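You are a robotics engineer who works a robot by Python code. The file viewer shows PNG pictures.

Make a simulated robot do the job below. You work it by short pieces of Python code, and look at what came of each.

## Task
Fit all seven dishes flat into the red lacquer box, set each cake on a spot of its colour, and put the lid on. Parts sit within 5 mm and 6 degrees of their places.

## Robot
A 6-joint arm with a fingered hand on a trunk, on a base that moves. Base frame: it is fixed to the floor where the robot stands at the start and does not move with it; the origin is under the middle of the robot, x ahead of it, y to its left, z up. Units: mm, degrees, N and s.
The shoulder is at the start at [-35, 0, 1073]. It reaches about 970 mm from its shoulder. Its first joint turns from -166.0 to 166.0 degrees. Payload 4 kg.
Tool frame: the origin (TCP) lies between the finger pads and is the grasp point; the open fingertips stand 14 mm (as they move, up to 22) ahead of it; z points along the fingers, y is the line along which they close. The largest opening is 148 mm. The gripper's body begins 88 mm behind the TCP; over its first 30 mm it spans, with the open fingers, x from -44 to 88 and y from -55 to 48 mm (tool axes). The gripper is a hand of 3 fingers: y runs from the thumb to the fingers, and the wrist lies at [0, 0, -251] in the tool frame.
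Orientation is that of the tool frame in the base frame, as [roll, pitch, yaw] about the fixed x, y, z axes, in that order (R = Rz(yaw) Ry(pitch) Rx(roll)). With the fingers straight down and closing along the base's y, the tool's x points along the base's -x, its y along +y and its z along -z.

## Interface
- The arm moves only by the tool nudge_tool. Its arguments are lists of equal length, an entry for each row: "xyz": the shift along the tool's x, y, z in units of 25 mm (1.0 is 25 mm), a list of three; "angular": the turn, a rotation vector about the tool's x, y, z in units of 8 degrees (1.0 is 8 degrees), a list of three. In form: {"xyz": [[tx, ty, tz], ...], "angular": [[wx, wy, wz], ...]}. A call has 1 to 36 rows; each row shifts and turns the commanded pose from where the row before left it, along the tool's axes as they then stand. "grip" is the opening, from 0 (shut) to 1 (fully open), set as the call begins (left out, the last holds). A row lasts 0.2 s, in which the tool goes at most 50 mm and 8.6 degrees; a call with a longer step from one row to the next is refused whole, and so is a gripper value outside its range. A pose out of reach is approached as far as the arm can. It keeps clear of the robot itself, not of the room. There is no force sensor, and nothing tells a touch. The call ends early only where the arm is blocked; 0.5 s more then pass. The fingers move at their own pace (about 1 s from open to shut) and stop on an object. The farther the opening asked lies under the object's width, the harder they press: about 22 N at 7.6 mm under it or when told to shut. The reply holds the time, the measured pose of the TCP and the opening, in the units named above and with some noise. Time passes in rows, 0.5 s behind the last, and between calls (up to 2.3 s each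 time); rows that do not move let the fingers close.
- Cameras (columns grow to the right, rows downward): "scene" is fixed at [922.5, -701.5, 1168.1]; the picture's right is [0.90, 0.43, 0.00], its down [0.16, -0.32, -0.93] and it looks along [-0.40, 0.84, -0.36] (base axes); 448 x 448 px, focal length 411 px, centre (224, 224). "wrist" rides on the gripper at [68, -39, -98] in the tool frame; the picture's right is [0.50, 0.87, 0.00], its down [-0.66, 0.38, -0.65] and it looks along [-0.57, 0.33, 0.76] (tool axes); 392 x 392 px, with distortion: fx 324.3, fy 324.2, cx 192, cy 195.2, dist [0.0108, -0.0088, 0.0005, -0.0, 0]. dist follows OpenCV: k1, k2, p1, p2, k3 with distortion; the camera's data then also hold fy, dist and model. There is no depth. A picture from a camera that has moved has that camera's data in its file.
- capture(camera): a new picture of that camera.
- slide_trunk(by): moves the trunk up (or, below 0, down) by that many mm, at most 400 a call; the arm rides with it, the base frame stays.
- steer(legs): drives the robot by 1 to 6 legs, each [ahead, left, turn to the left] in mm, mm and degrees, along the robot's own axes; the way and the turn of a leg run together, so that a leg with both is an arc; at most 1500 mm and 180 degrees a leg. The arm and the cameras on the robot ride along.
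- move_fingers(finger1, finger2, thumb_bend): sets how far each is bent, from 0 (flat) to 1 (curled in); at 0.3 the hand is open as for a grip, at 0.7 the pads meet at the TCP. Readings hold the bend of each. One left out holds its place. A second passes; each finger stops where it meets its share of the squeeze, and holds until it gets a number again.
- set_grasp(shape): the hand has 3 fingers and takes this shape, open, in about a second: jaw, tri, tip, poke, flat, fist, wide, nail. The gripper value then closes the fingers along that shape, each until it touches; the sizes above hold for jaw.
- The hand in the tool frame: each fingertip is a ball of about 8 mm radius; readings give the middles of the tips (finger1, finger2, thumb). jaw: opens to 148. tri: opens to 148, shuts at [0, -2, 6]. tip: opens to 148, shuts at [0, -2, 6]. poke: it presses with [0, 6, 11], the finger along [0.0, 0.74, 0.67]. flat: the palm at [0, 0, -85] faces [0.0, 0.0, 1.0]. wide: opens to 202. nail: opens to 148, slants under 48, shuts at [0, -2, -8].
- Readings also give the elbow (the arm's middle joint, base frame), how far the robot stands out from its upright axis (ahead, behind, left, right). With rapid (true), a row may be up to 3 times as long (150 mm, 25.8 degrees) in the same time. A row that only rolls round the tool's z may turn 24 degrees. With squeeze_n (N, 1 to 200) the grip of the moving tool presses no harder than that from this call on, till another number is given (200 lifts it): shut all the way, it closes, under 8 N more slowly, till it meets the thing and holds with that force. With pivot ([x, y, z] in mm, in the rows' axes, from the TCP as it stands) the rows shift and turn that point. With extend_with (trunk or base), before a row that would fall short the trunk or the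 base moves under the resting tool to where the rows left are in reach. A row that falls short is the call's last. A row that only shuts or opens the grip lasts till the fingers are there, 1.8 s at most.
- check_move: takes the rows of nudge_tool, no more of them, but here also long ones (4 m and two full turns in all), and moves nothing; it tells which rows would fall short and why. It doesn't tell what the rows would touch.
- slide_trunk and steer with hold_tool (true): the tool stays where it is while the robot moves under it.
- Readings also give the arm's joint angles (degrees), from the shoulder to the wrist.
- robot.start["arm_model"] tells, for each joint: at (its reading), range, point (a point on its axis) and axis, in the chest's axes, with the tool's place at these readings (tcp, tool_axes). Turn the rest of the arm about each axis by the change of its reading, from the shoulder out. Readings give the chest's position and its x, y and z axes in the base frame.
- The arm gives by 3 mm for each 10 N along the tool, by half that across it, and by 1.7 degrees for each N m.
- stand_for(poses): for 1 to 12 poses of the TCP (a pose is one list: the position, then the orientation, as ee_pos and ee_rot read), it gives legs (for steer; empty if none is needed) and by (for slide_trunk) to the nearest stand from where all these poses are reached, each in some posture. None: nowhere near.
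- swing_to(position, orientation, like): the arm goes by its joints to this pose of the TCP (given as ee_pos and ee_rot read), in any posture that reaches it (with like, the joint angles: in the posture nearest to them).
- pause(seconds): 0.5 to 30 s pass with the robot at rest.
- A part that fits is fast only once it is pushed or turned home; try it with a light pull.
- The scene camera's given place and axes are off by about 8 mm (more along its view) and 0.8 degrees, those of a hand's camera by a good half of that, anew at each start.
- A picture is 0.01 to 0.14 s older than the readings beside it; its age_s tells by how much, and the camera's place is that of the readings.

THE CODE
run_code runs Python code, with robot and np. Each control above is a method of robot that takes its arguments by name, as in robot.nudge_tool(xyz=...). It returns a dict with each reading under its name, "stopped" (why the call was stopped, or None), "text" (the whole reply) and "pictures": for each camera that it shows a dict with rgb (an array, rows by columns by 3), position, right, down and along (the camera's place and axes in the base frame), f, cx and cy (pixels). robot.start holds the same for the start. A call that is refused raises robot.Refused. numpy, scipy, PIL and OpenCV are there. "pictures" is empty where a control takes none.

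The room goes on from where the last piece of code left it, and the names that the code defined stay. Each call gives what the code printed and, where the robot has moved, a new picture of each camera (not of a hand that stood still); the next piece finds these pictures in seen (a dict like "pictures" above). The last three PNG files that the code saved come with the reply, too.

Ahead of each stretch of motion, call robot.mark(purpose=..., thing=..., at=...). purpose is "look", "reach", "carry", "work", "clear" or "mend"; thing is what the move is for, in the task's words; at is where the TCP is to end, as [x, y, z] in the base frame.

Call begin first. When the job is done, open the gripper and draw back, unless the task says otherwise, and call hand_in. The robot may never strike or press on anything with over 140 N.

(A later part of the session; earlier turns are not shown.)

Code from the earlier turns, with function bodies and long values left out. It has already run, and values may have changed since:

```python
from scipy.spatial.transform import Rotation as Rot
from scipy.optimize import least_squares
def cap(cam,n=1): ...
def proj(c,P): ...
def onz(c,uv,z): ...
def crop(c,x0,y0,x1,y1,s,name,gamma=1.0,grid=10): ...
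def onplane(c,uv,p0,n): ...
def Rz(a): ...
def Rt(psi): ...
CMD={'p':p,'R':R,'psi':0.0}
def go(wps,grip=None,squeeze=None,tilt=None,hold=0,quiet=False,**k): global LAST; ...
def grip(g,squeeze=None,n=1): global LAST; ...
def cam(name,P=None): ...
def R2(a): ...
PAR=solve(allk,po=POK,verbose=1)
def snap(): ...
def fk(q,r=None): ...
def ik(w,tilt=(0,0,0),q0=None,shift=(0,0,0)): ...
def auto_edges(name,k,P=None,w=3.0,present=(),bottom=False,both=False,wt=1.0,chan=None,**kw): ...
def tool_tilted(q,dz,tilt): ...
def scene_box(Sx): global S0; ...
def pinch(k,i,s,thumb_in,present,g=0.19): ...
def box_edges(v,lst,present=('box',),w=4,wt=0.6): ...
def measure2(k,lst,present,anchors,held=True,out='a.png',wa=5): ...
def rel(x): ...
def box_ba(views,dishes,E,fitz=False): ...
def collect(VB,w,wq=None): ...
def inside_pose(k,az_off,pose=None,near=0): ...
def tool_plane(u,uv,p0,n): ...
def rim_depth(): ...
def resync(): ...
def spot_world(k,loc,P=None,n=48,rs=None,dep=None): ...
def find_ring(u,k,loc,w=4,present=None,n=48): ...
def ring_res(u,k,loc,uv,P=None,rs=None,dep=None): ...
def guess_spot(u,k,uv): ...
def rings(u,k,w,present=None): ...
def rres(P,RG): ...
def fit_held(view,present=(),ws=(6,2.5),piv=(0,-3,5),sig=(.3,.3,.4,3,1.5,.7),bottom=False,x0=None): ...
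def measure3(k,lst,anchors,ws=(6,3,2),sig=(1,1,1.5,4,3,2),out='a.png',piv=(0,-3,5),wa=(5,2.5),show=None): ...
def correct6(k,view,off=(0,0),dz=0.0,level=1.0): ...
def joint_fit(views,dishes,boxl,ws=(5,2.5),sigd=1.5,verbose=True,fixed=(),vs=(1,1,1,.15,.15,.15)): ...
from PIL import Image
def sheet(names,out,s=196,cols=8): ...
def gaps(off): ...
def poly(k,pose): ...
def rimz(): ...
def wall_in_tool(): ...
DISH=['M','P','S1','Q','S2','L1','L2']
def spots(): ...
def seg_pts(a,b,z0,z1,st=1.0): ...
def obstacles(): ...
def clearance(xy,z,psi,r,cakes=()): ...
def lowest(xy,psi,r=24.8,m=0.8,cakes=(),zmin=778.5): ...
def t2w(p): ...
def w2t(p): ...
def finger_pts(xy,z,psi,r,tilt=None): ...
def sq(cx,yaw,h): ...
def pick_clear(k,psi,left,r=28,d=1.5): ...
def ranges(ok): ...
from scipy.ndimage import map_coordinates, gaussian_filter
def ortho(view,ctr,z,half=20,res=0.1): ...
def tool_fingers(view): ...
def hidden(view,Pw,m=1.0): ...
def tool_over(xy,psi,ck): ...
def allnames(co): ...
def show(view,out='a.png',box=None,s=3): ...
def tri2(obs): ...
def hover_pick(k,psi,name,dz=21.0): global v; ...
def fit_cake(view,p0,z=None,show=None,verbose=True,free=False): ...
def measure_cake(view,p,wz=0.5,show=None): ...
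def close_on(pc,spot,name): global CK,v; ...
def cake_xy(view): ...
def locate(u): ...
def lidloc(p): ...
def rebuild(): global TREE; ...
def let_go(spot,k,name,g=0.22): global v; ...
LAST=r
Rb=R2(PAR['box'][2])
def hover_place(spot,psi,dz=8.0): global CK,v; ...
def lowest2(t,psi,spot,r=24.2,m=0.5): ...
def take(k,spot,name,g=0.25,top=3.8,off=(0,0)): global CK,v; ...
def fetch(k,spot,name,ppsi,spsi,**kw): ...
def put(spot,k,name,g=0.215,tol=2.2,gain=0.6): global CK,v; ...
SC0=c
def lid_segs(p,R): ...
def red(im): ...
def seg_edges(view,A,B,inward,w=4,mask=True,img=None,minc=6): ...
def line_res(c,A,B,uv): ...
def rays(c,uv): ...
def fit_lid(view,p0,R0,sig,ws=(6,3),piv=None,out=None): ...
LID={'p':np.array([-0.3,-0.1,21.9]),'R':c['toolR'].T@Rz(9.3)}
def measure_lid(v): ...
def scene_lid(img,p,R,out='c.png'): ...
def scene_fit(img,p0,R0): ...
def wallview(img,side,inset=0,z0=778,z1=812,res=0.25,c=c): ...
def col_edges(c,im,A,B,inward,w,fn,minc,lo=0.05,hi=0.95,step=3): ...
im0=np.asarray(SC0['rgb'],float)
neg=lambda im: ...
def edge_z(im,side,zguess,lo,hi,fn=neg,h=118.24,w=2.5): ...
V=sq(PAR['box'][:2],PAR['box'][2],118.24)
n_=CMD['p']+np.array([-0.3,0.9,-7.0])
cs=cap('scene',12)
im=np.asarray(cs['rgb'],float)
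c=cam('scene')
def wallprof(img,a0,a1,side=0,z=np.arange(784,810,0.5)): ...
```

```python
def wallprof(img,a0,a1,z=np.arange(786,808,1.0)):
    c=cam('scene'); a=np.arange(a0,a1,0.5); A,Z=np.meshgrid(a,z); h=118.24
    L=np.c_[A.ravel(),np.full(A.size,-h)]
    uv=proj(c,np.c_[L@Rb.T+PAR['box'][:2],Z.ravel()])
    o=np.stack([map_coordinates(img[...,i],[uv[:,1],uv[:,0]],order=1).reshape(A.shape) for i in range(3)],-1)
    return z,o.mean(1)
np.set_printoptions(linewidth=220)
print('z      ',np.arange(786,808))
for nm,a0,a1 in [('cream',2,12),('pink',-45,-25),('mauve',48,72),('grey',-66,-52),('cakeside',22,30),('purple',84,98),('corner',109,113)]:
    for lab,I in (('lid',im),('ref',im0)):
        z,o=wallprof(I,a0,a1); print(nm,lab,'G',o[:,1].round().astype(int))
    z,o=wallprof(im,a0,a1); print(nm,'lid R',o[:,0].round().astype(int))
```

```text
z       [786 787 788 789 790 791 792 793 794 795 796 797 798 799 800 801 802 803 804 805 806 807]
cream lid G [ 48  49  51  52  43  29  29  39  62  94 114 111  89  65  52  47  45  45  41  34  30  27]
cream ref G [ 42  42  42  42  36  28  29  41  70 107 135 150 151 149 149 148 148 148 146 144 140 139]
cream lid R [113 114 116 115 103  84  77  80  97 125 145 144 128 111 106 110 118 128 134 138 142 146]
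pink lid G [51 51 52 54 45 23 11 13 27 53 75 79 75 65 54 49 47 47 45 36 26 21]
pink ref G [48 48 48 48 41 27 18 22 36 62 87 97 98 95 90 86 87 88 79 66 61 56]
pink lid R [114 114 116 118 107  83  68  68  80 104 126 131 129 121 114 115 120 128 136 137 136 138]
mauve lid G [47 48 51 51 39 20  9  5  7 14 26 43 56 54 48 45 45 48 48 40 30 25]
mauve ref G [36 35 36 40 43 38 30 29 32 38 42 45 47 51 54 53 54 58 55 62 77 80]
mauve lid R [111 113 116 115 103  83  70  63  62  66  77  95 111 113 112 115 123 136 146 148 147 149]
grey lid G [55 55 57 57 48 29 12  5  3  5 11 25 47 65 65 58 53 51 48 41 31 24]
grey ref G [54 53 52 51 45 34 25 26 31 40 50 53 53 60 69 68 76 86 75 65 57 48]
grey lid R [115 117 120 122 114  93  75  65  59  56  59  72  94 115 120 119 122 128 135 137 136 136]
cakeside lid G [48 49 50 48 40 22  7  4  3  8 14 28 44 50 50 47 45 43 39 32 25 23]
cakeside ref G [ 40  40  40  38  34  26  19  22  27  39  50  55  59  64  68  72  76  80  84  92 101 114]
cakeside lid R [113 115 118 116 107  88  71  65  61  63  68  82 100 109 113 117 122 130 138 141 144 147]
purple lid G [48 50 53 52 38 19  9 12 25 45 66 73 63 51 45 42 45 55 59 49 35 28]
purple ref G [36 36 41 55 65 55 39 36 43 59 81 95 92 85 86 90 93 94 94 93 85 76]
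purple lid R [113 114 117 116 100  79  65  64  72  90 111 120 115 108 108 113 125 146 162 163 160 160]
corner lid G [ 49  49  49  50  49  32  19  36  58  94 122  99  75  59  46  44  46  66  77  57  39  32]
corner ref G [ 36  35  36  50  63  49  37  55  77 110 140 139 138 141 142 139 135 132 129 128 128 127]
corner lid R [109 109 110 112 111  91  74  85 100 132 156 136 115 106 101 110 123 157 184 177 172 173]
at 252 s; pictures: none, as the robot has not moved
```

```python
c=cam('scene')
def scene_edge(im,side,z,lo,hi,fn,w=2.0,h=118.24):
    V=sq(PAR['box'][:2],PAR['box'][2],h); A=np.r_[V[side],z]; B=np.r_[V[(side+1)%4],z]
    inward=np.r_[PAR['box'][:2],z]-(A+B)/2; inward/=np.linalg.norm(inward)
    uv=col_edges(c,im,A,B,inward,w,fn,5,lo,hi,step=1.5)
    P_=np.array([np.ravel(onz(c,u,z)) for u in uv]); L=(P_[:,:2]-PAR['box'][:2])@Rb
    s,dv=(L[:,0],L[:,1]) if side in(0,2) else (L[:,1],L[:,0])
    g=np.ones(len(s),bool)
    for _ in range(3):
        k=np.polyfit(s[g],dv[g],1); r=dv-np.polyval(k,s); g=abs(r)<2*r[g].std()+0.02
    return 'side',side,'z',z,'pos',round(np.polyval(k,s.mean()),2),'at',round(s.mean()),'slope deg',round(np.degrees(k[0]),2),'sd',round(r[g].std(),2),g.sum()
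negG=lambda im:-im[...,1]; posR=lambda im:im[...,0]
print('box',scene_edge(im0,2,790.2,0.02,0.22,negG)); print('box',scene_edge(im0,2,790.2,0.45,0.7,negG))
print('box',scene_edge(im0,3,790.2,0.45,0.95,negG)); print('box',scene_edge(im0,3,790.2,0.05,0.95,red))
print('box',scene_edge(im0,0,790.2,0.2,0.95,negG,w=1.2))
for z in (802,804):
    print('lid',scene_edge(im,2,z,0.02,0.4,negG)); print('lid',scene_edge(im,3,z,0.45,0.95,negG)); print('lid',scene_edge(im,3,z,0.05,0.95,red)); print('lid',scene_edge(im,0,z,0.2,0.95,negG,w=1.2)); print('lid',scene_edge(im,1,z,0.1,0.9,posR,w=1.5))
for u in ['w142','w143','w144']:
    joint_fit([u],[],[('box.it',3)],fixed=DISH,ws=(4,2),verbose=False)
    cw=cam(u); print(u,'tool in box',np.round((cw['toolp'][:2]-PAR['box'][:2])@Rb,2),round(cw['toolp'][2],2))
    for z in (802,804):
        out=[]
        for j,i,A,B in lid_segs(np.r_[PAR['box'][:2],z],Rz(PAR['box'][2])):
            if j==0 and i in(0,1):
                inward=np.r_[PAR['box'][:2],z]-(A+B)/2; inward/=np.linalg.norm(inward)
                uv=seg_edges(u,A,B,inward,6); L=(np.array([np.ravel(onz(cw,q,z)) for q in uv])[:,:2]-PAR['box'][:2])@Rb
                s,dv=(L[:,0],L[:,1]) if i==0 else (L[:,1],L[:,0]); k=np.polyfit(s,dv,1)
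                out.append((i,round(np.polyval(k,s.mean()),2),round(s.mean()),round(np.degrees(k[0]),2)))
        print('  z',z,out)
cw=cam('w139'); out=[]
for j,i,A,B in lid_segs(np.r_[769.85,-126.3,765.3],Rz(9.3)):
    if j==0 and i in(0,1):
        inward=np.r_[769.85,-126.3,765.3]-(A+B)/2; inward/=np.linalg.norm(inward)
        uv=seg_edges('w139',A,B,inward,6); L=(np.array([np.ravel(onz(cw,q,765.3)) for q in uv])[:,:2]-np.r_[769.85,-126.3])@R2(9.3)
        s,dv=(L[:,0],L[:,1]) if i==0 else (L[:,1],L[:,0]); k=np.polyfit(s,dv,1); out.append((i,round(np.polyval(k,s.mean()),2),round(s.mean()),round(np.degrees(k[0]),2)))
print('on tray',out)
```

```text
box ('side', 2, 'z', 790.2, 'pos', np.float64(118.42), 'at', 90, 'slope deg', np.float64(-0.98), 'sd', np.float64(0.73), np.int64(140))
box ('side', 2, 'z', 790.2, 'pos', np.float64(111.19), 'at', -15, 'slope deg', np.float64(6.76), 'sd', np.float64(4.16), np.int64(137))
box ('side', 3, 'z', 790.2, 'pos', np.float64(-117.85), 'at', -57, 'slope deg', np.float64(-0.1), 'sd', np.float64(0.15), np.int64(114))
box ('side', 3, 'z', 790.2, 'pos', np.float64(-118.96), 'at', 1, 'slope deg', np.float64(-0.61), 'sd', np.float64(0.28), np.int64(149))
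box ('side', 0, 'z', 790.2, 'pos', np.float64(-117.21), 'at', 17, 'slope deg', np.float64(0.4), 'sd', np.float64(0.35), np.int64(143))
lid ('side', 2, 'z', 802, 'pos', np.float64(122.3), 'at', 68, 'slope deg', np.float64(-0.97), 'sd', np.float64(0.46), np.int64(157))
lid ('side', 3, 'z', 802, 'pos', np.float64(-120.31), 'at', -45, 'slope deg', np.float64(0.39), 'sd', np.float64(0.11), np.int64(131))
lid ('side', 3, 'z', 802, 'pos', np.float64(-120.62), 'at', 2, 'slope deg', np.float64(-0.13), 'sd', np.float64(0.3), np.int64(150))
lid ('side', 0, 'z', 802, 'pos', np.float64(-121.03), 'at', 24, 'slope deg', np.float64(-0.39), 'sd', np.float64(0.33), np.int64(22))
lid ('side', 1, 'z', 802, 'pos', np.float64(117.29), 'at', 1, 'slope deg', np.float64(0.19), 'sd', np.float64(0.05), np.int64(143))
lid ('side', 2, 'z', 804, 'pos', np.float64(117.78), 'at', 69, 'slope deg', np.float64(-1.0), 'sd', np.float64(0.46), np.int64(157))
lid ('side', 3, 'z', 804, 'pos', np.float64(-117.93), 'at', -48, 'slope deg', np.float64(0.4), 'sd', np.float64(0.11), np.int64(129))
lid ('side', 3, 'z', 804, 'pos', np.float64(-118.22), 'at', 0, 'slope deg', np.float64(-0.14), 'sd', np.float64(0.28), np.int64(144))
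lid ('side', 0, 'z', 804, 'pos', np.float64(-116.46), 'at', 17, 'slope deg', np.float64(0.05), 'sd', np.float64(0.44), np.int64(157))
lid ('side', 1, 'z', 804, 'pos', np.float64(118.38), 'at', 0, 'slope deg', np.float64(0.19), 'sd', np.float64(0.06), np.int64(146))
w142 tool in box [0.25 1.02] 828.42
  z 802 [(0, np.float64(-120.57), 44, np.float64(-1.37)), (1, np.float64(123.81), -40, np.float64(-1.4))]
  z 804 [(0, np.float64(-117.98), 44, np.float64(-0.46)), (1, np.float64(120.92), -39, np.float64(-1.4))]
w143 tool in box [-0.18  0.59] 825.65
  z 802 [(0, np.float64(-117.37), 40, np.float64(-0.42)), (1, np.float64(118.48), -42, np.float64(-0.04))]
  z 804 [(0, np.float64(-114.53), 38, np.float64(-0.47)), (1, np.float64(115.6), -41, np.float64(0.01))]
w144 tool in box [-0.33  0.57] 824.11
  z 802 [(0, np.float64(-117.41), 40, np.float64(-0.49)), (1, np.float64(118.6), -42, np.float64(0.01))]
  z 804 [(0, np.float64(-114.53), 38, np.float64(-0.46)), (1, np.float64(115.67), -41, np.float64(0.01))]
on tray [(0, np.float64(-117.95), 47, np.float64(0.04)), (1, np.float64(118.02), -36, np.float64(0.2))]
at 252 s; pictures: none, as the robot has not moved
```

```python
cs=cap('scene',8); cw=cap('wrist',4)
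Image.fromarray(np.clip(cs['rgb'],0,255).astype(np.uint8)).resize((896,896),Image.BICUBIC).save('s.png')
Image.fromarray(np.clip(cw['rgb'],0,255).astype(np.uint8)).resize((900,900),Image.BICUBIC).save('w.png')
u=proj(cam('scene'),np.array([[498.8,-51,790.]]));print(u)
x,y=u[0].astype(int)
crop(cs,x-85,y-60,x+85,y+60,7,'c.png',gamma=0.7);
```

```text
[[173.2566112  260.99665646]]
at 252 s; pictures: s.png, w.png, c.png
```

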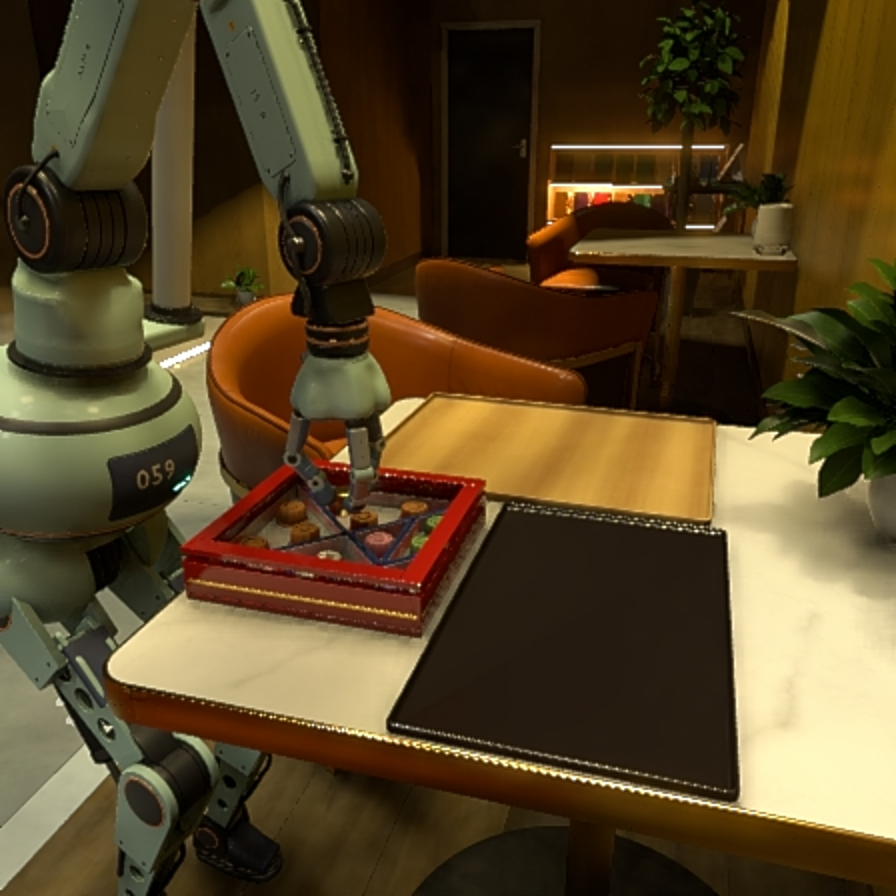

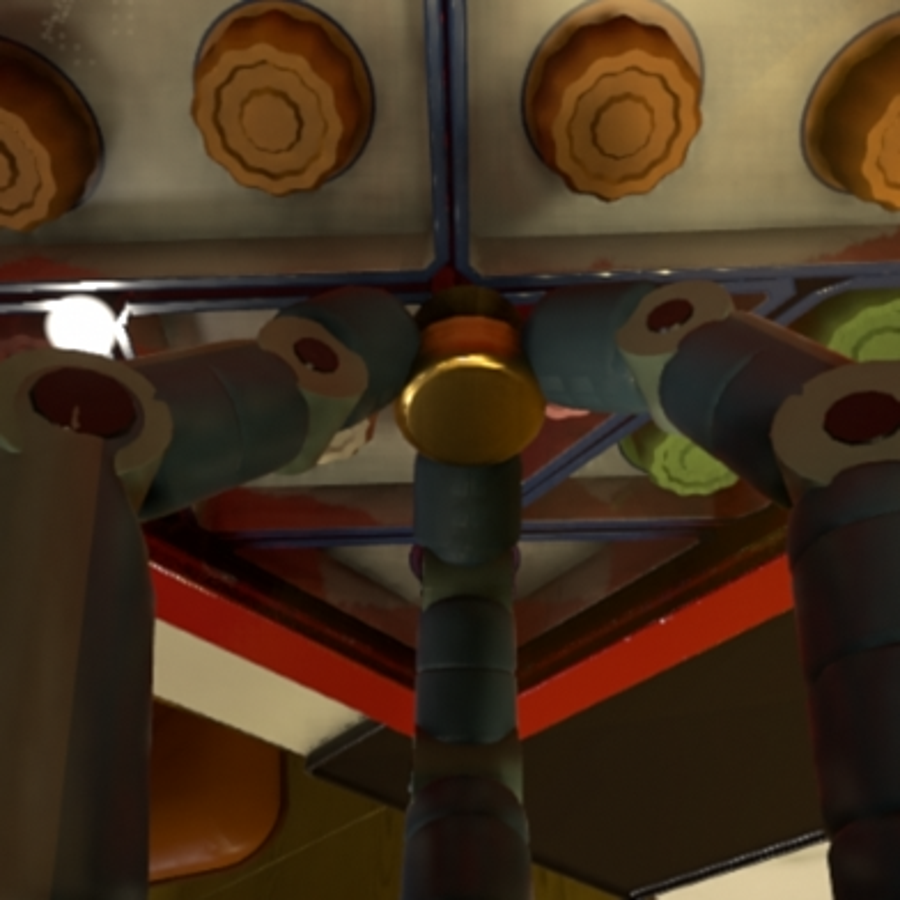

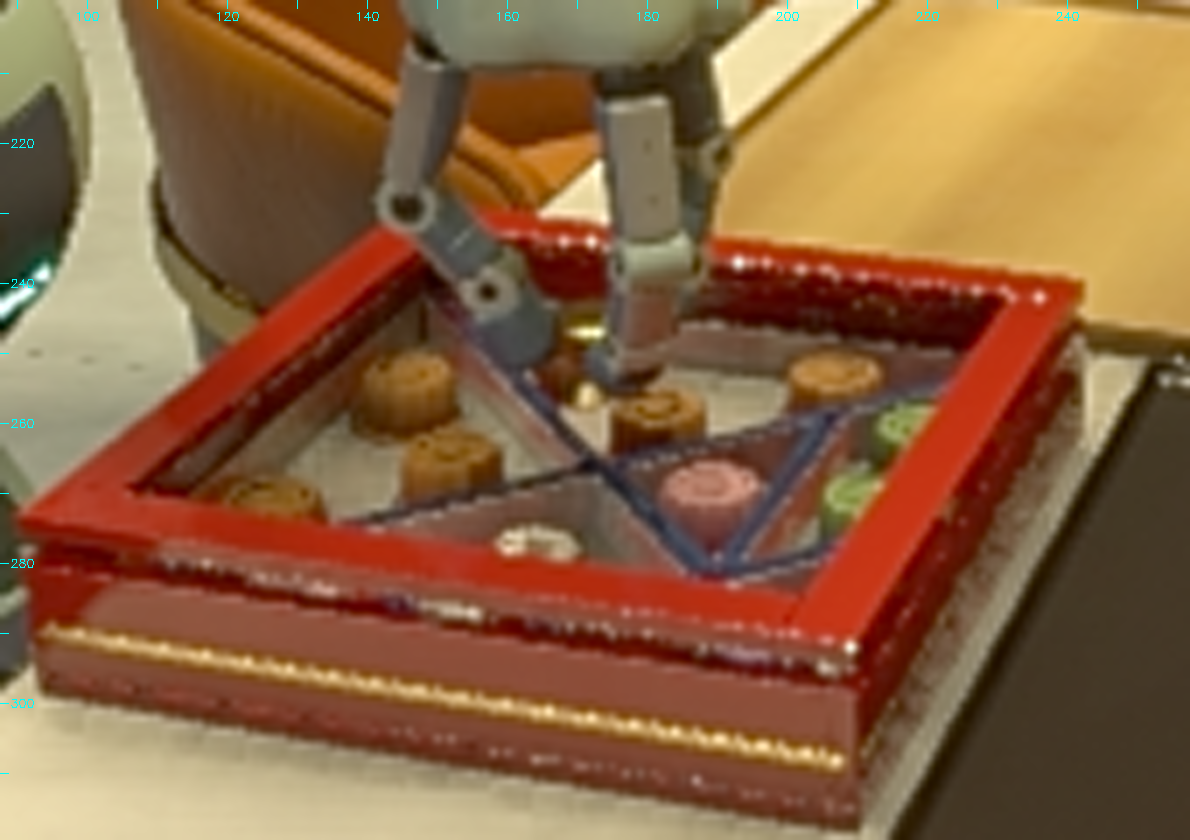

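```python
for k,v_ in PAR.items():
    if not k.startswith('v_'): print(k,np.round(v_,2))
print(LID)
cs=cap('scene',16); im=cs['rgb']
o=np.vstack([wallview(im0,0),wallview(im,0),wallview(im,1)])
print(o.shape); Image.fromarray(o).save('wv.png')
```

```text
wc [-1.99 -3.54  0.25  0.23 -0.32 -0.45]
sc [ 1.17  7.63 -1.09 -0.17  0.03 -0.05]
box [498.77 -51.05   9.38]
boxd [790.21 118.24 110.53 758.   749.38]
lid [ 769.77 -125.71    9.36]
lidd [765.36 118.86  97.69]
dd [776.1   20.77 220.16   0.85   2.88]
M [ 583.33 -111.81   10.16  778.79]
P [576.02  -9.14   9.53 778.79]
S1 [535.44 -45.46  10.89 778.79]
Q [ 507.79 -105.93    9.87  778.77]
S2 [ 459.09 -151.05    9.85  778.77]
L1 [486.54  19.18   9.47 778.79]
L2 [425.06 -63.98   9.47 778.79]
o1 [659.63   5.88 770.9 ]
wh [651.41  54.74 770.9 ]
o3 [642.9  105.05 770.9 ]
pu [716.12  15.63 770.9 ]
o5 [707.76  64.4  770.6 ]
g1 [773.28  25.18 770.6 ]
o7 [766.    74.36 770.6 ]
p1 [758.59 122.43 769.34]
o9 [830.18  34.08 770.21]
gF [ 918.91 -120.45  765.2 ]
pF [915.9  -62.19 765.2 ]
oF [921.49  20.02 765.4 ]
knob [ 769.79 -125.65  787.58]
{'p': array([-0.29078076, -0.21693653, 23.74899817]), 'R': array([[-0.22334544,  0.97473926, -0.0004406 ],
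       [ 0.97473198,  0.22334197, -0.00399218],
       [-0.00379293, -0.0013211 , -0.99999193]]), 'p2': array([-0.29078076, -0.21693653, 23.74899817]), 'R2': array([[-0.22334544,  0.97473926, -0.0004406 ],
       [ 0.97473198,  0.22334197, -0.00399218],
       [-0.00379293, -0.0013211 , -0.99999193]])}
(1224, 1280, 3)
at 252 s; pictures: wv.png
```

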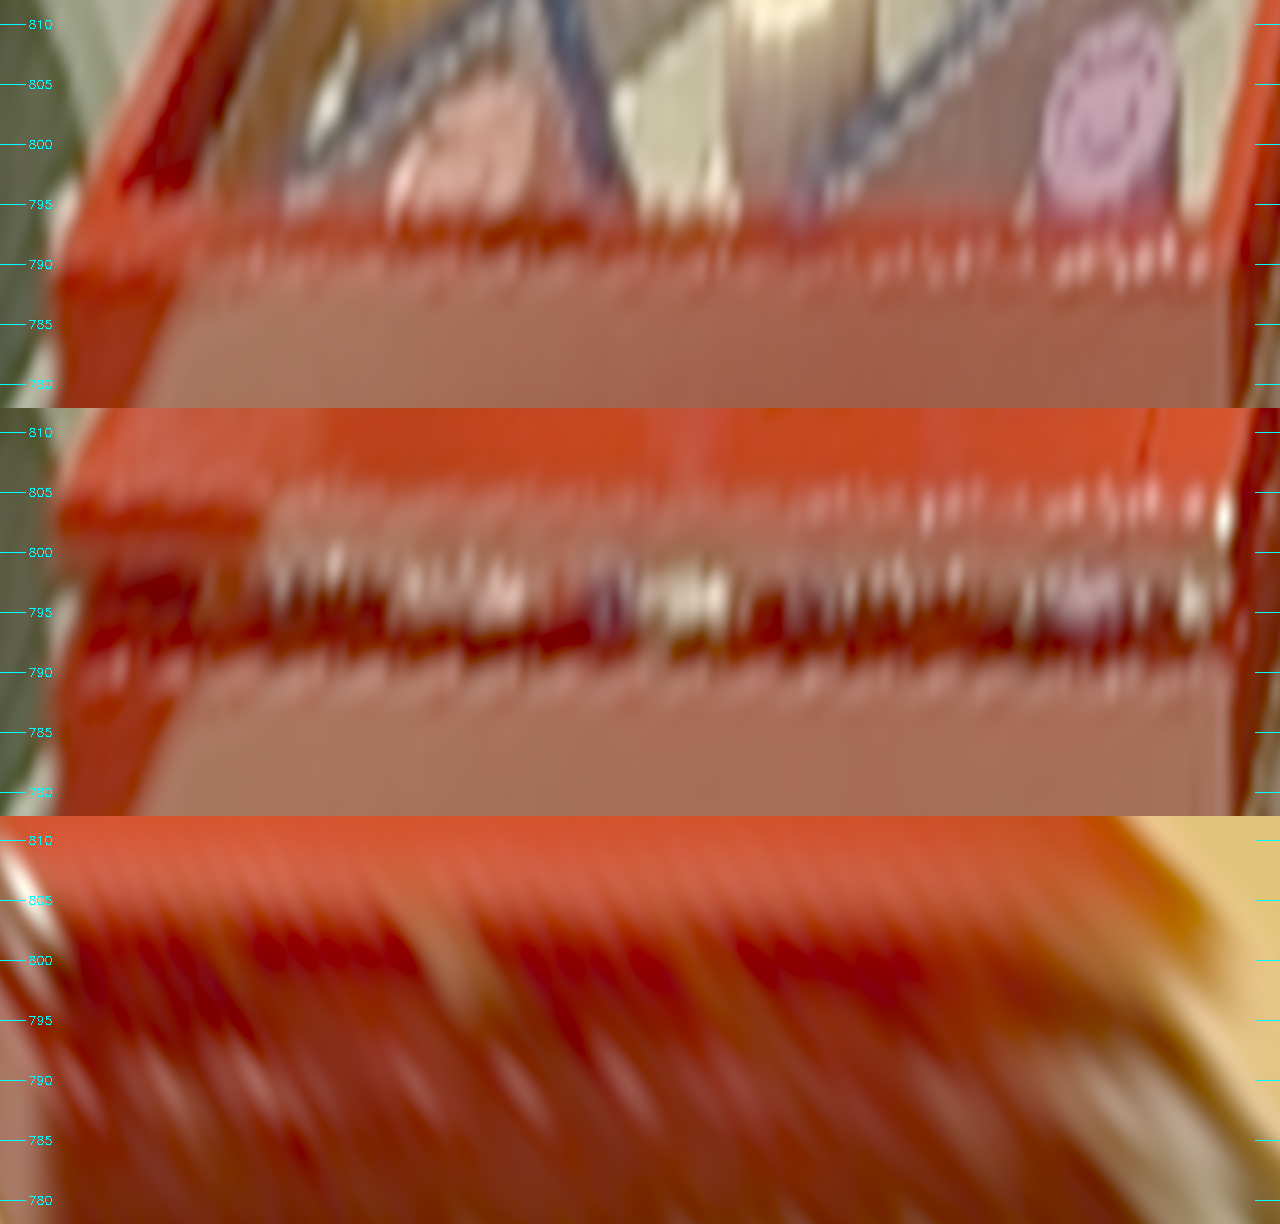

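```python
IMA=im.copy()
p0=CMD['p'].copy(); psi0=CMD['psi']
d=Rb@np.array([2.0,-3.5])
robot.mark(purpose='work',thing='lid',at=[float(p0[0]+d[0]),float(p0[1]+d[1]),823.0])
go([(p0[0],p0[1],823.0,psi0,5),(p0[0]+d[0],p0[1]+d[1],823.0,psi0+0.3,1.2)],rad=1)
print(LAST['fingertips'],LAST['robot x, y, heading'])
v=snap()
cs=cap('scene',12); im=cs['rgb']
o=np.vstack([wallview(IMA,0),wallview(im,0),wallview(im,1)]); Image.fromarray(o).save('wv.png')
```

```text
t 253.8 rows 8 stopped None pos [500.7 -53.3 824.1] err [-0.8  1.4  1.1] rot err [ 0.32  0.02 -0.13] open 22.5 q [9.3, 21.5, 0.0, 124.4, 4.0, 24.6, -35.2]
[[16.1, 9.9, 5.8], [-12.5, 8.1, 4.9], [0.0, -18.1, 5.3]] [141.2, 12.3, -0.3]
view w145
at 254 s; pictures: scene, wrist, wv.png
```

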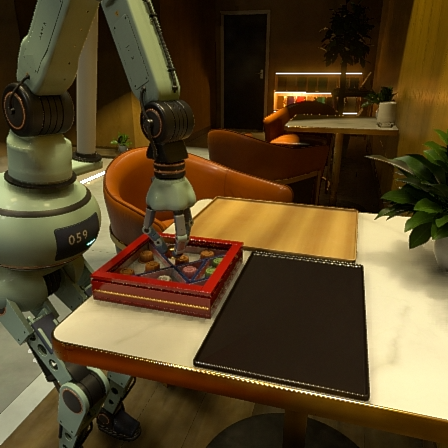

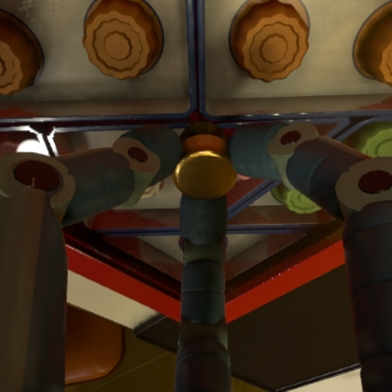

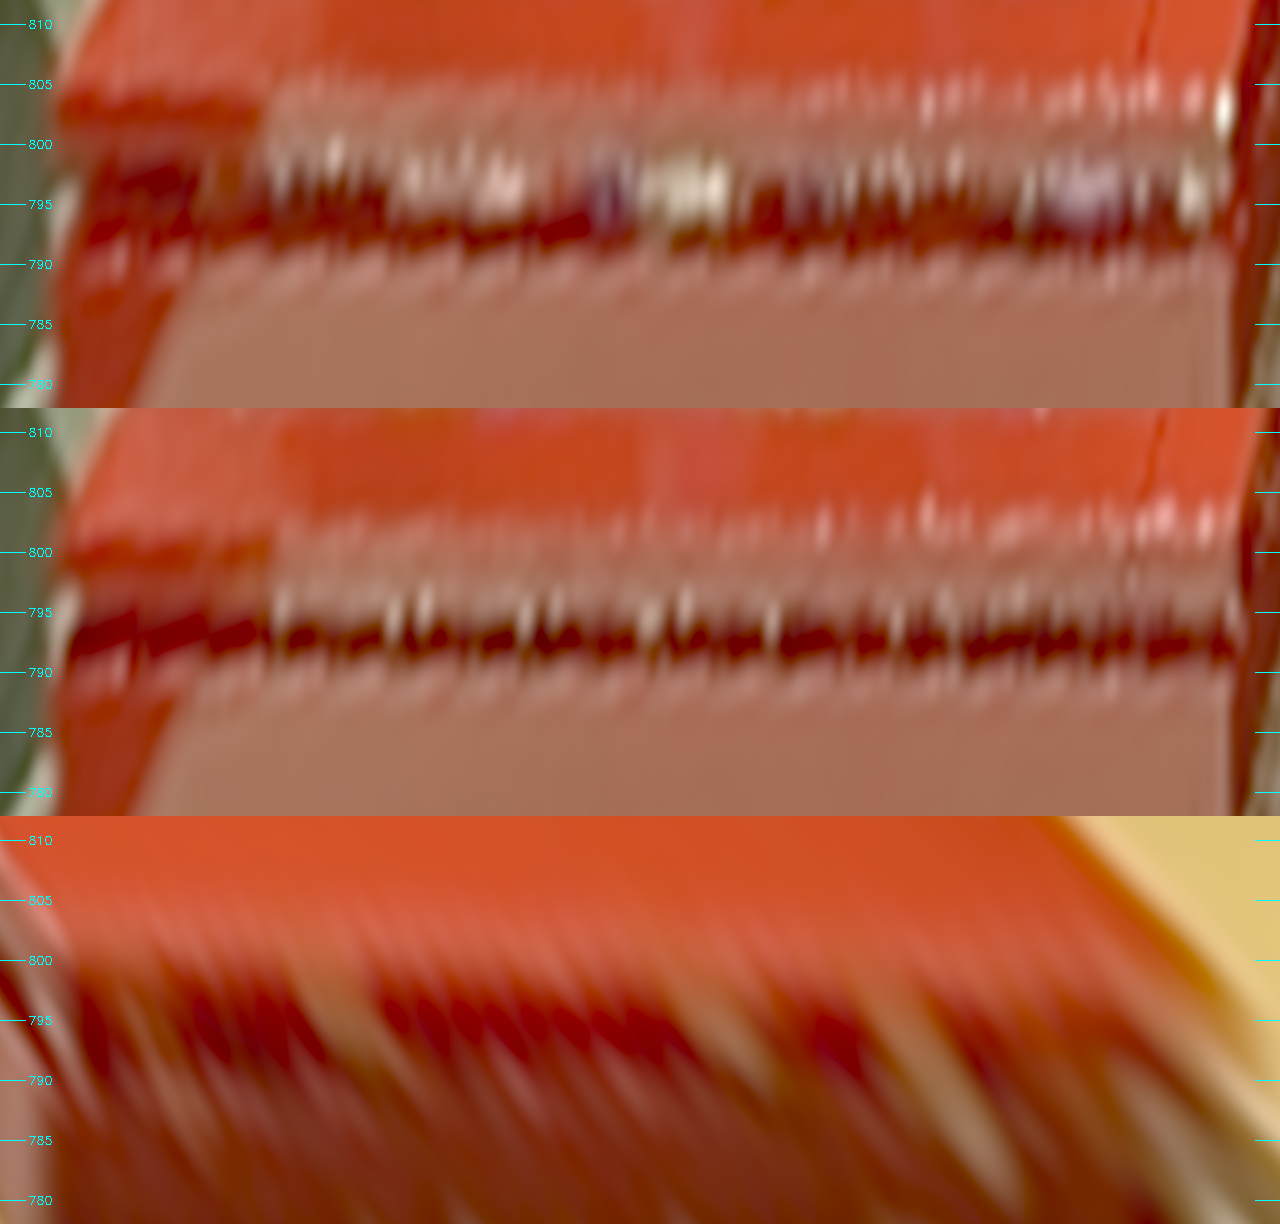

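```python
x,y=173,261
a1=crop({'rgb':IMA},x-90,y-40,x+80,y+62,6,None,gamma=0.7); a2=crop(cs,x-90,y-40,x+80,y+62,6,None,gamma=0.7)
Image.fromarray(np.vstack([a1,a2])).save('c.png')
```

```text
at 254 s; pictures: c.png
```

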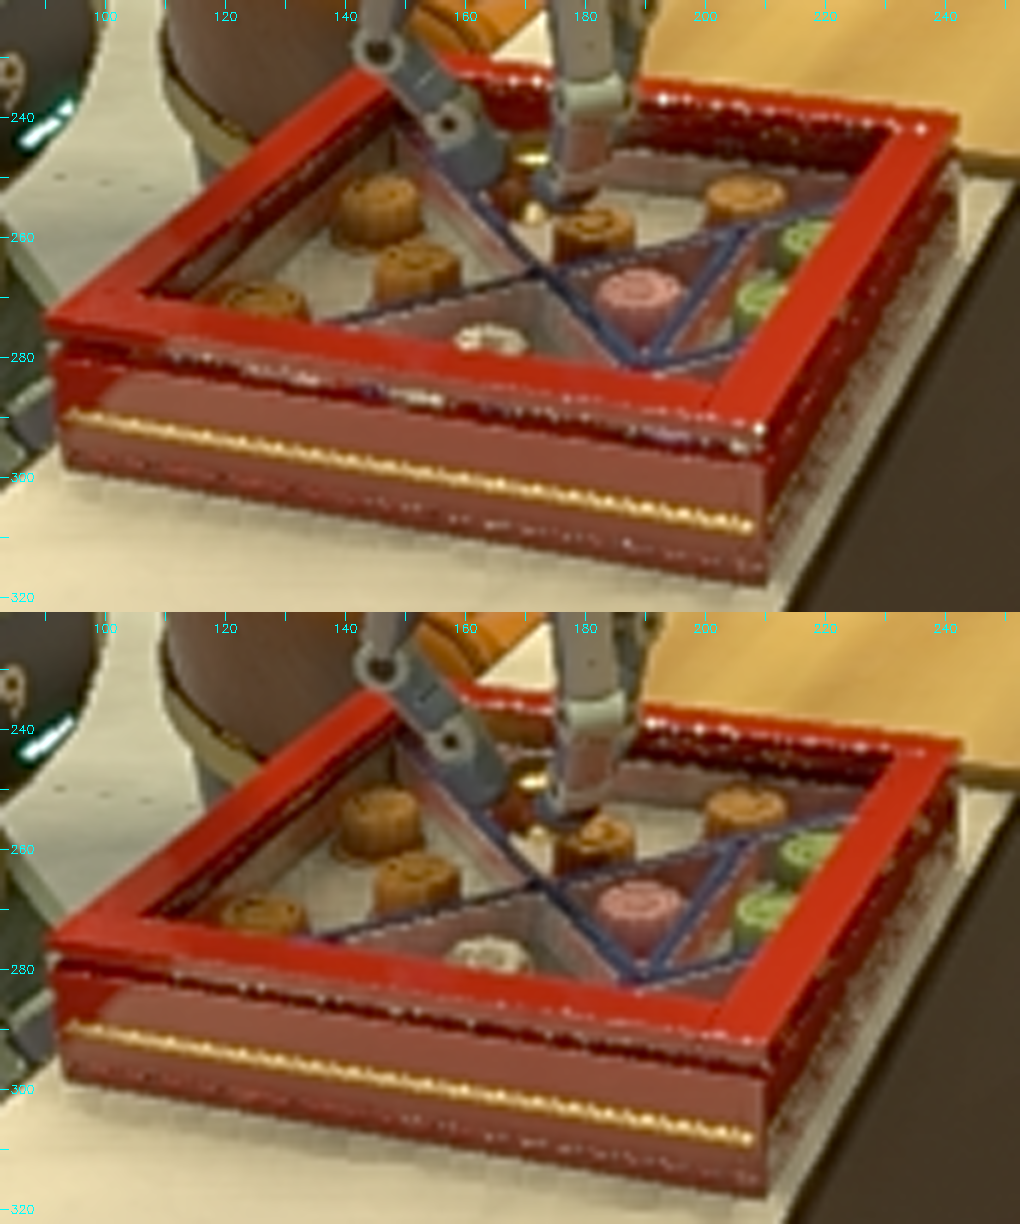

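```python
R_=Rot.from_euler('z',PAR['box'][2],degrees=True).as_matrix()
def sfit(img,z=800,sig=(4,4,5,2,2,2),n=2):
    p0=np.r_[PAR['box'][:2],z]; R0=R_.copy()
    c=cam('scene')
    p,R=p0.copy(),R0.copy()
    for it in range(n):
        E=[]
        for j,i,A,B in lid_segs(p,R):
            if (j,i) not in [(0,3),(0,2),(1,0),(1,1),(1,3),(0,1),(0,0),(1,2)]: continue
            m_=(A+B)/2; inward=(p-m_)/np.linalg.norm(p-m_)*(1 if j==0 else -1)
            uv=seg_edges('scene',A,B,inward,2,mask=False,img=img,minc=15)
            if len(uv)>8: E.append((j,i,rays(c,uv)))
        def pose(x): return p0+x[:3],Rot.from_rotvec(np.radians(x[3:])).as_matrix()@R0
        def f(x):
            S_={(j,i):(A,B) for j,i,A,B in lid_segs(*pose(x))}
            return np.concatenate([line_res(c,*S_[(j,i)],D) for j,i,D in E]+[x/np.array(sig)])
        x=least_squares(f,np.zeros(6),loss='cauchy',f_scale=0.3).x; p,R=pose(x)
    S_={(j,i):(A,B) for j,i,A,B in lid_segs(p,R)}
    print('off',np.round((p[:2]-PAR['box'][:2])@Rb,2),'z',round(p[2],1),'dyaw',round(np.degrees(np.arctan2(R[1,0],R[0,0]))-PAR['box'][2],2),'up(box)',np.round(np.degrees(R[:2,2]@Rb),2),[(j,i,len(D),round(float(np.median(line_res(c,*S_[(j,i)],D))),2)) for j,i,D in E])
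    print(' corners z (near-right, far-right, far-left, near-left)',[round((p+R@np.array([a*118,b*118,0]))[2],1) for a,b in[(-1,-1),(1,-1),(1,1),(-1,1)]])
    return p,R
csA=dict(cs); csA['rgb']=IMA
pA,RA=sfit(csA,803); pB,RB_=sfit(cs,800)
pw,Rw=measure_lid(v); print(pw,np.degrees(Rw[:2,2]@Rb))
scene_lid(cs,pB,RB_,'c.png')
```

```text
off [0.62 0.5 ] z 804.0 dyaw 0.08 up(box) [0.14 0.07] [(0, 0, 77, -0.11), (0, 1, 79, -0.12), (0, 2, 62, -0.11), (0, 3, 75, -0.0), (1, 0, 64, 0.39), (1, 1, 65, 0.19), (1, 2, 58, 0.99), (1, 3, 56, -0.0)]
 corners z (near-right, far-right, far-left, near-left) [np.float64(804.4), np.float64(803.9), np.float64(803.6), np.float64(804.1)]
off [ 1.71 -0.13] z 800.3 dyaw 0.05 up(box) [0.05 0.95] [(0, 0, 72, -0.16), (0, 1, 79, -0.16), (0, 2, 59, -0.1), (0, 3, 77, 0.01), (1, 0, 64, 0.41), (1, 1, 64, 0.21), (1, 2, 50, 0.9), (1, 3, 59, 0.0)]
 corners z (near-right, far-right, far-left, near-left) [np.float64(802.3), np.float64(802.1), np.float64(798.2), np.float64(798.4)]
{}
{'w145': [0.03, -0.15, -0.15, -0.33, -0.1, 0.0]}
[] [('w145', 'L1', 28, -0.2, 0.4), ('w145', 'L1', 19, 0.2, 0.3), ('w145', 'L2', 23, -0.0, 0.3), ('w145', 'L2', 15, 0.2, 0.1)]
lid dx [ 0.05 -0.08  0.3  -0.58 -0.18  0.75] [(0, 0, 28, -0.1, 0.3), (0, 1, 31, -0.1, 0.1), (1, 0, 25, 0.5, 0.8), (1, 1, 26, 0.3, 0.7)]
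lid [500.59 -53.13 799.85] yaw 9.84 up [-0.32  0.47]
tool [500.6  -52.53 823.3 ] lid in tool [-0.56 -0.21 23.45] off box [ 1.46 -2.35] dyaw 0.46
[500.58837062 -53.13360032 799.85171476] [-0.23781138  0.51467181]
at 254 s; pictures: c.png
```

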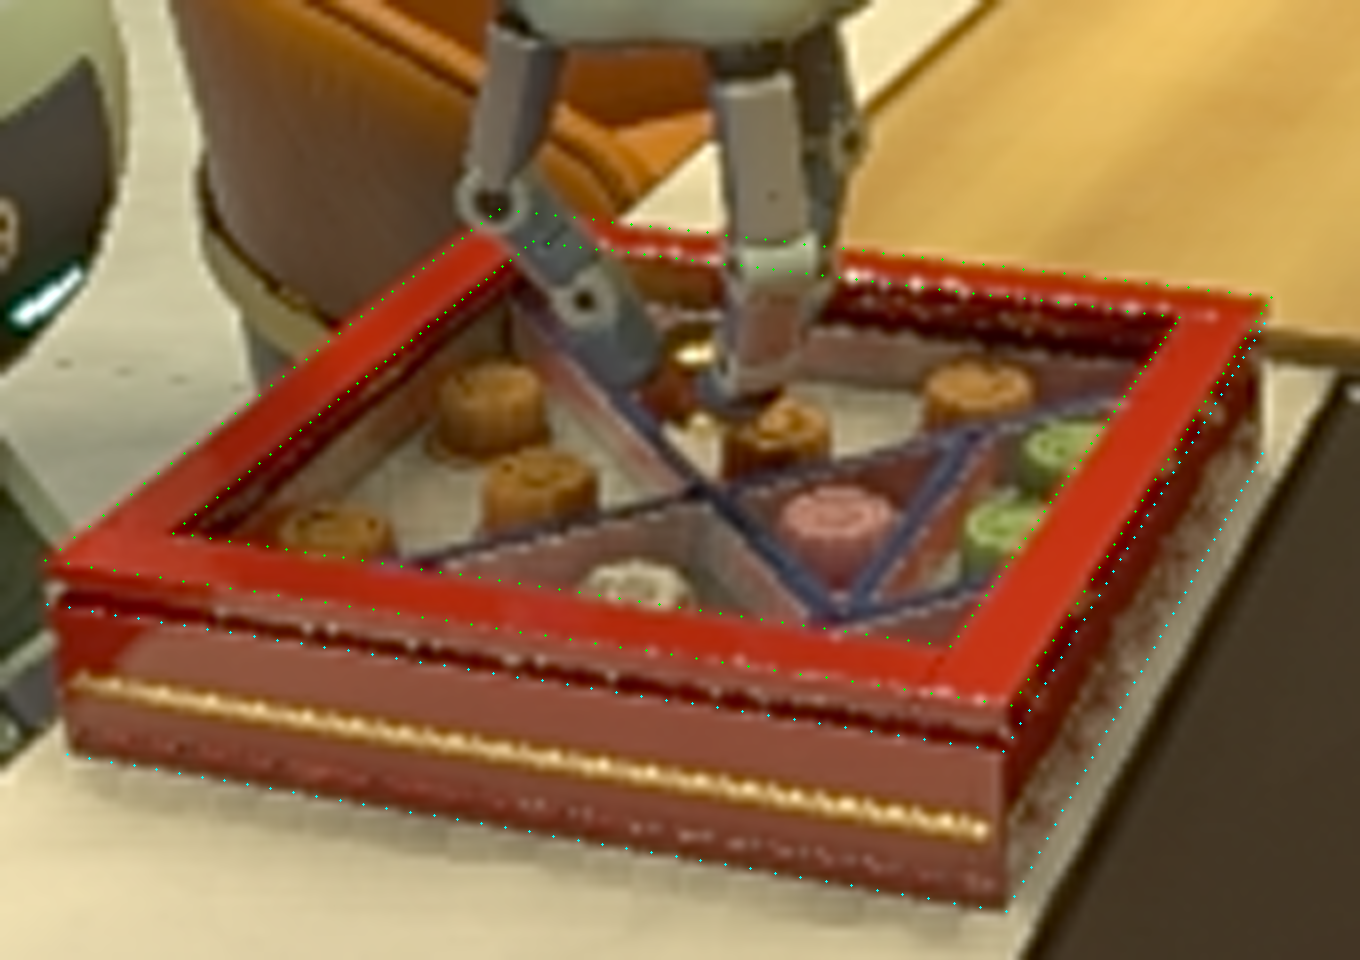

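```python
IMB=im.copy()
robot.mark(purpose='work',thing='lid',at=[500.2,-52.8,818.0])
go([(500.2,-52.8,821.5,CMD['psi'],1.5),(500.2,-52.8,812.0,CMD['psi'],2.5)],rad=1)
print(LAST['fingertips'],LAST['robot x, y, heading'])
v=snap()
cs=cap('scene',12); im=cs['rgb']
pC,RC=sfit(cs,798)
pw,Rw=measure_lid(v); print(pw,np.degrees(Rw[:2,2]@Rb))
o=np.vstack([wallview(IMB,0),wallview(im,0),wallview(im,1)]); Image.fromarray(o).save('wv.png')
crop(cs,x-90,y-40,x+80,y+62,7,'c.png',gamma=0.7);
```

```text
t 255.5 rows 8 stopped None pos [500.3 -53.1 818.3] err [ 0.1 -0.3  6.3] rot err [ 0.11 -0.28 -0.23] open 22.2 q [9.2, 22.0, 0.0, 124.8, 4.4, 23.6, -35.4]
[[16.1, 9.9, 5.8], [-11.9, 7.7, 4.1], [0.0, -18.1, 5.3]] [141.2, 12.3, -0.3]
view w146
off [1.6  0.04] z 798.0 dyaw 0.1 up(box) [0.25 0.06] [(0, 0, 67, -0.17), (0, 1, 77, 0.08), (0, 2, 61, -0.11), (0, 3, 75, 0.0), (1, 0, 64, 0.4), (1, 1, 65, -0.01), (1, 2, 57, 0.9), (1, 3, 60, 0.01)]
 corners z (near-right, far-right, far-left, near-left) [np.float64(798.6), np.float64(797.6), np.float64(797.3), np.float64(798.3)]
{}
{'w146': [0.71, -1.02, -0.65, -0.06, 0.17, 0.04]}
[('w146', 'M.ot', 1, 9, 2.0, 0.2), ('w146', 'L1.ot', 1, 10, -0.1, 0.8)] [('w146', 'P', 4, -0.3, 0.1), ('w146', 'L1', 31, -0.0, 0.3), ('w146', 'L1', 19, 0.1, 0.1), ('w146', 'L2', 27, 0.0, 0.3), ('w146', 'L2', 14, 0.1, 0.1)]
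lid dx [ 0.07 -0.09  0.51  0.04  0.1   0.89] [(0, 0, 28, -0.2, 0.1), (0, 1, 32, -0.0, 0.1), (1, 0, 24, 0.4, 0.9), (1, 1, 26, 0.3, 0.4)]
lid [499.44 -52.03 795.97] yaw 9.9 up [-0.11 -0.38]
tool [499.49 -51.69 819.21] lid in tool [-0.38 -0.21 23.24] off box [ 0.5  -1.07] dyaw 0.52
[499.43771911 -52.02694054 795.96546177] [-0.17183318 -0.35180984]
at 256 s; pictures: scene, wrist, wv.png, c.png
```

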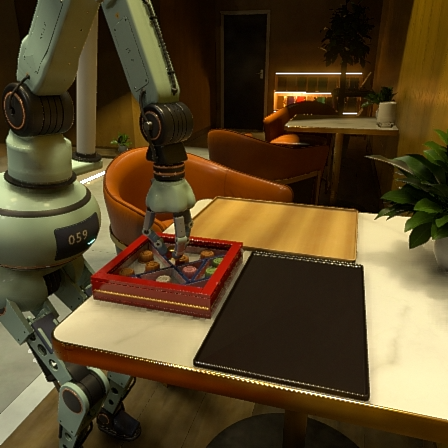

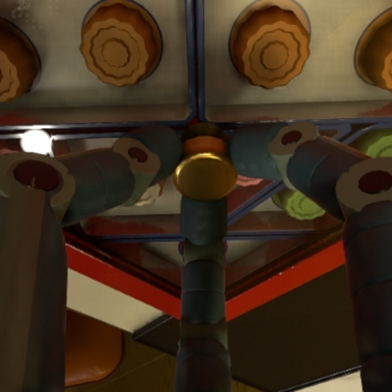

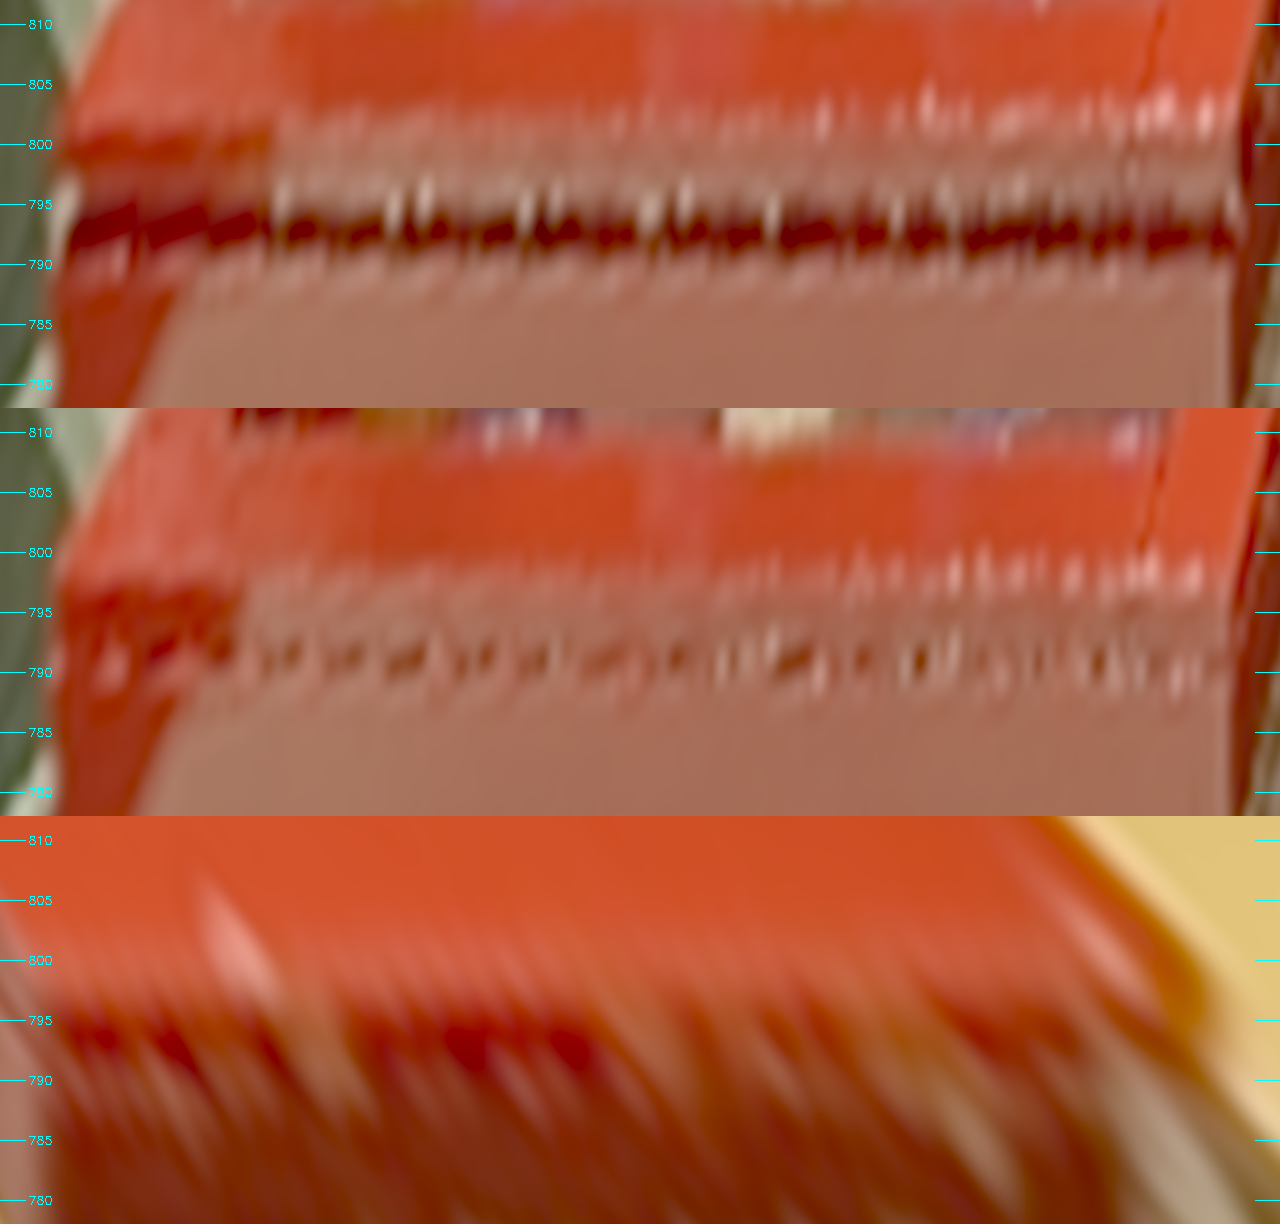

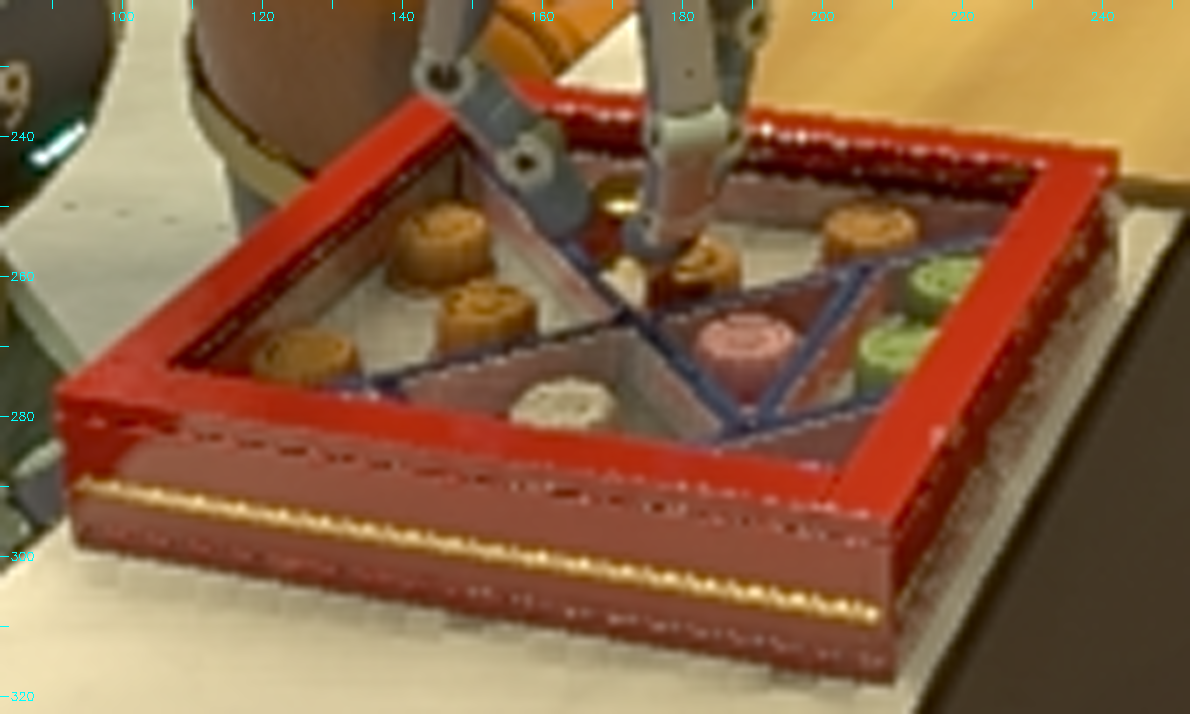

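```python
robot.mark(purpose='work',thing='lid',at=[500.2,-52.9,818.0])
go([(500.2,-52.9,806.5,CMD['psi'],3)],rad=1)
cs=cap('scene',8); pD,RD=sfit(cs,798)
print(LAST['fingertips'])
```

```text
t 256.5 rows 4 stopped None pos [499.5 -52.  819.6] err [-0.7  0.9 13.1] rot err [ 0.15 -0.37 -0.23] open 23.2 q [9.2, 22.2, 0.0, 124.7, 4.5, 23.5, -35.5]
off [1.63 0.04] z 797.9 dyaw 0.18 up(box) [0.25 0.1 ] [(0, 0, 68, -0.1), (0, 1, 79, 0.01), (0, 2, 62, -0.1), (0, 3, 75, 0.01), (1, 0, 65, 0.48), (1, 1, 65, 0.01), (1, 2, 58, 0.9), (1, 3, 60, -0.04)]
 corners z (near-right, far-right, far-left, near-left) [np.float64(798.6), np.float64(797.6), np.float64(797.2), np.float64(798.2)]
[[16.1, 9.9, 5.8], [-11.9, 7.7, 4.1], [0.0, -18.1, 5.3]]
at 257 s; pictures: scene, wrist
```

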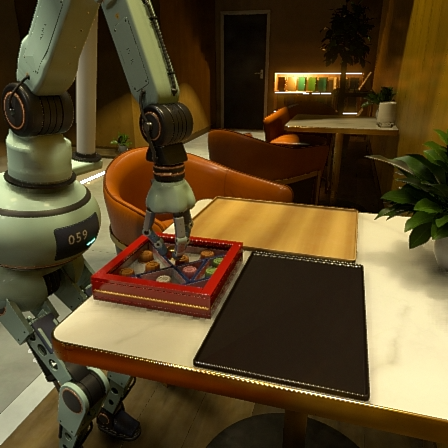

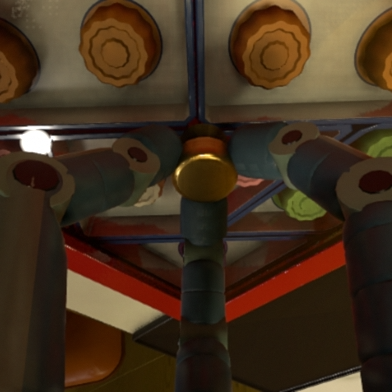

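```python
robot.mark(purpose='clear',thing='lid',at=[425.0,10.0,985.0])
go([(499.9,-52.5,820.0,CMD['psi'],7)],rad=1)
grip(0.36)
```

```text
t 257.5 rows 4 stopped None pos [499.  -50.8 821.2] err [-0.9  1.7  1.2] rot err [ 0.19  0.08 -0.13] open 22.7 q [9.1, 21.8, 0.0, 124.8, 4.1, 24.0, -35.0]
t 258.7 grip: open 54.6 tips [[29.9, 16.6, 6.1], [-30.4, 18.7, 5.2], [0.2, -33.8, 5.5]] err [-0.2  1.   0. ] [ 0.09  0.04 -0.23] None
at 259 s; pictures: scene, wrist
```

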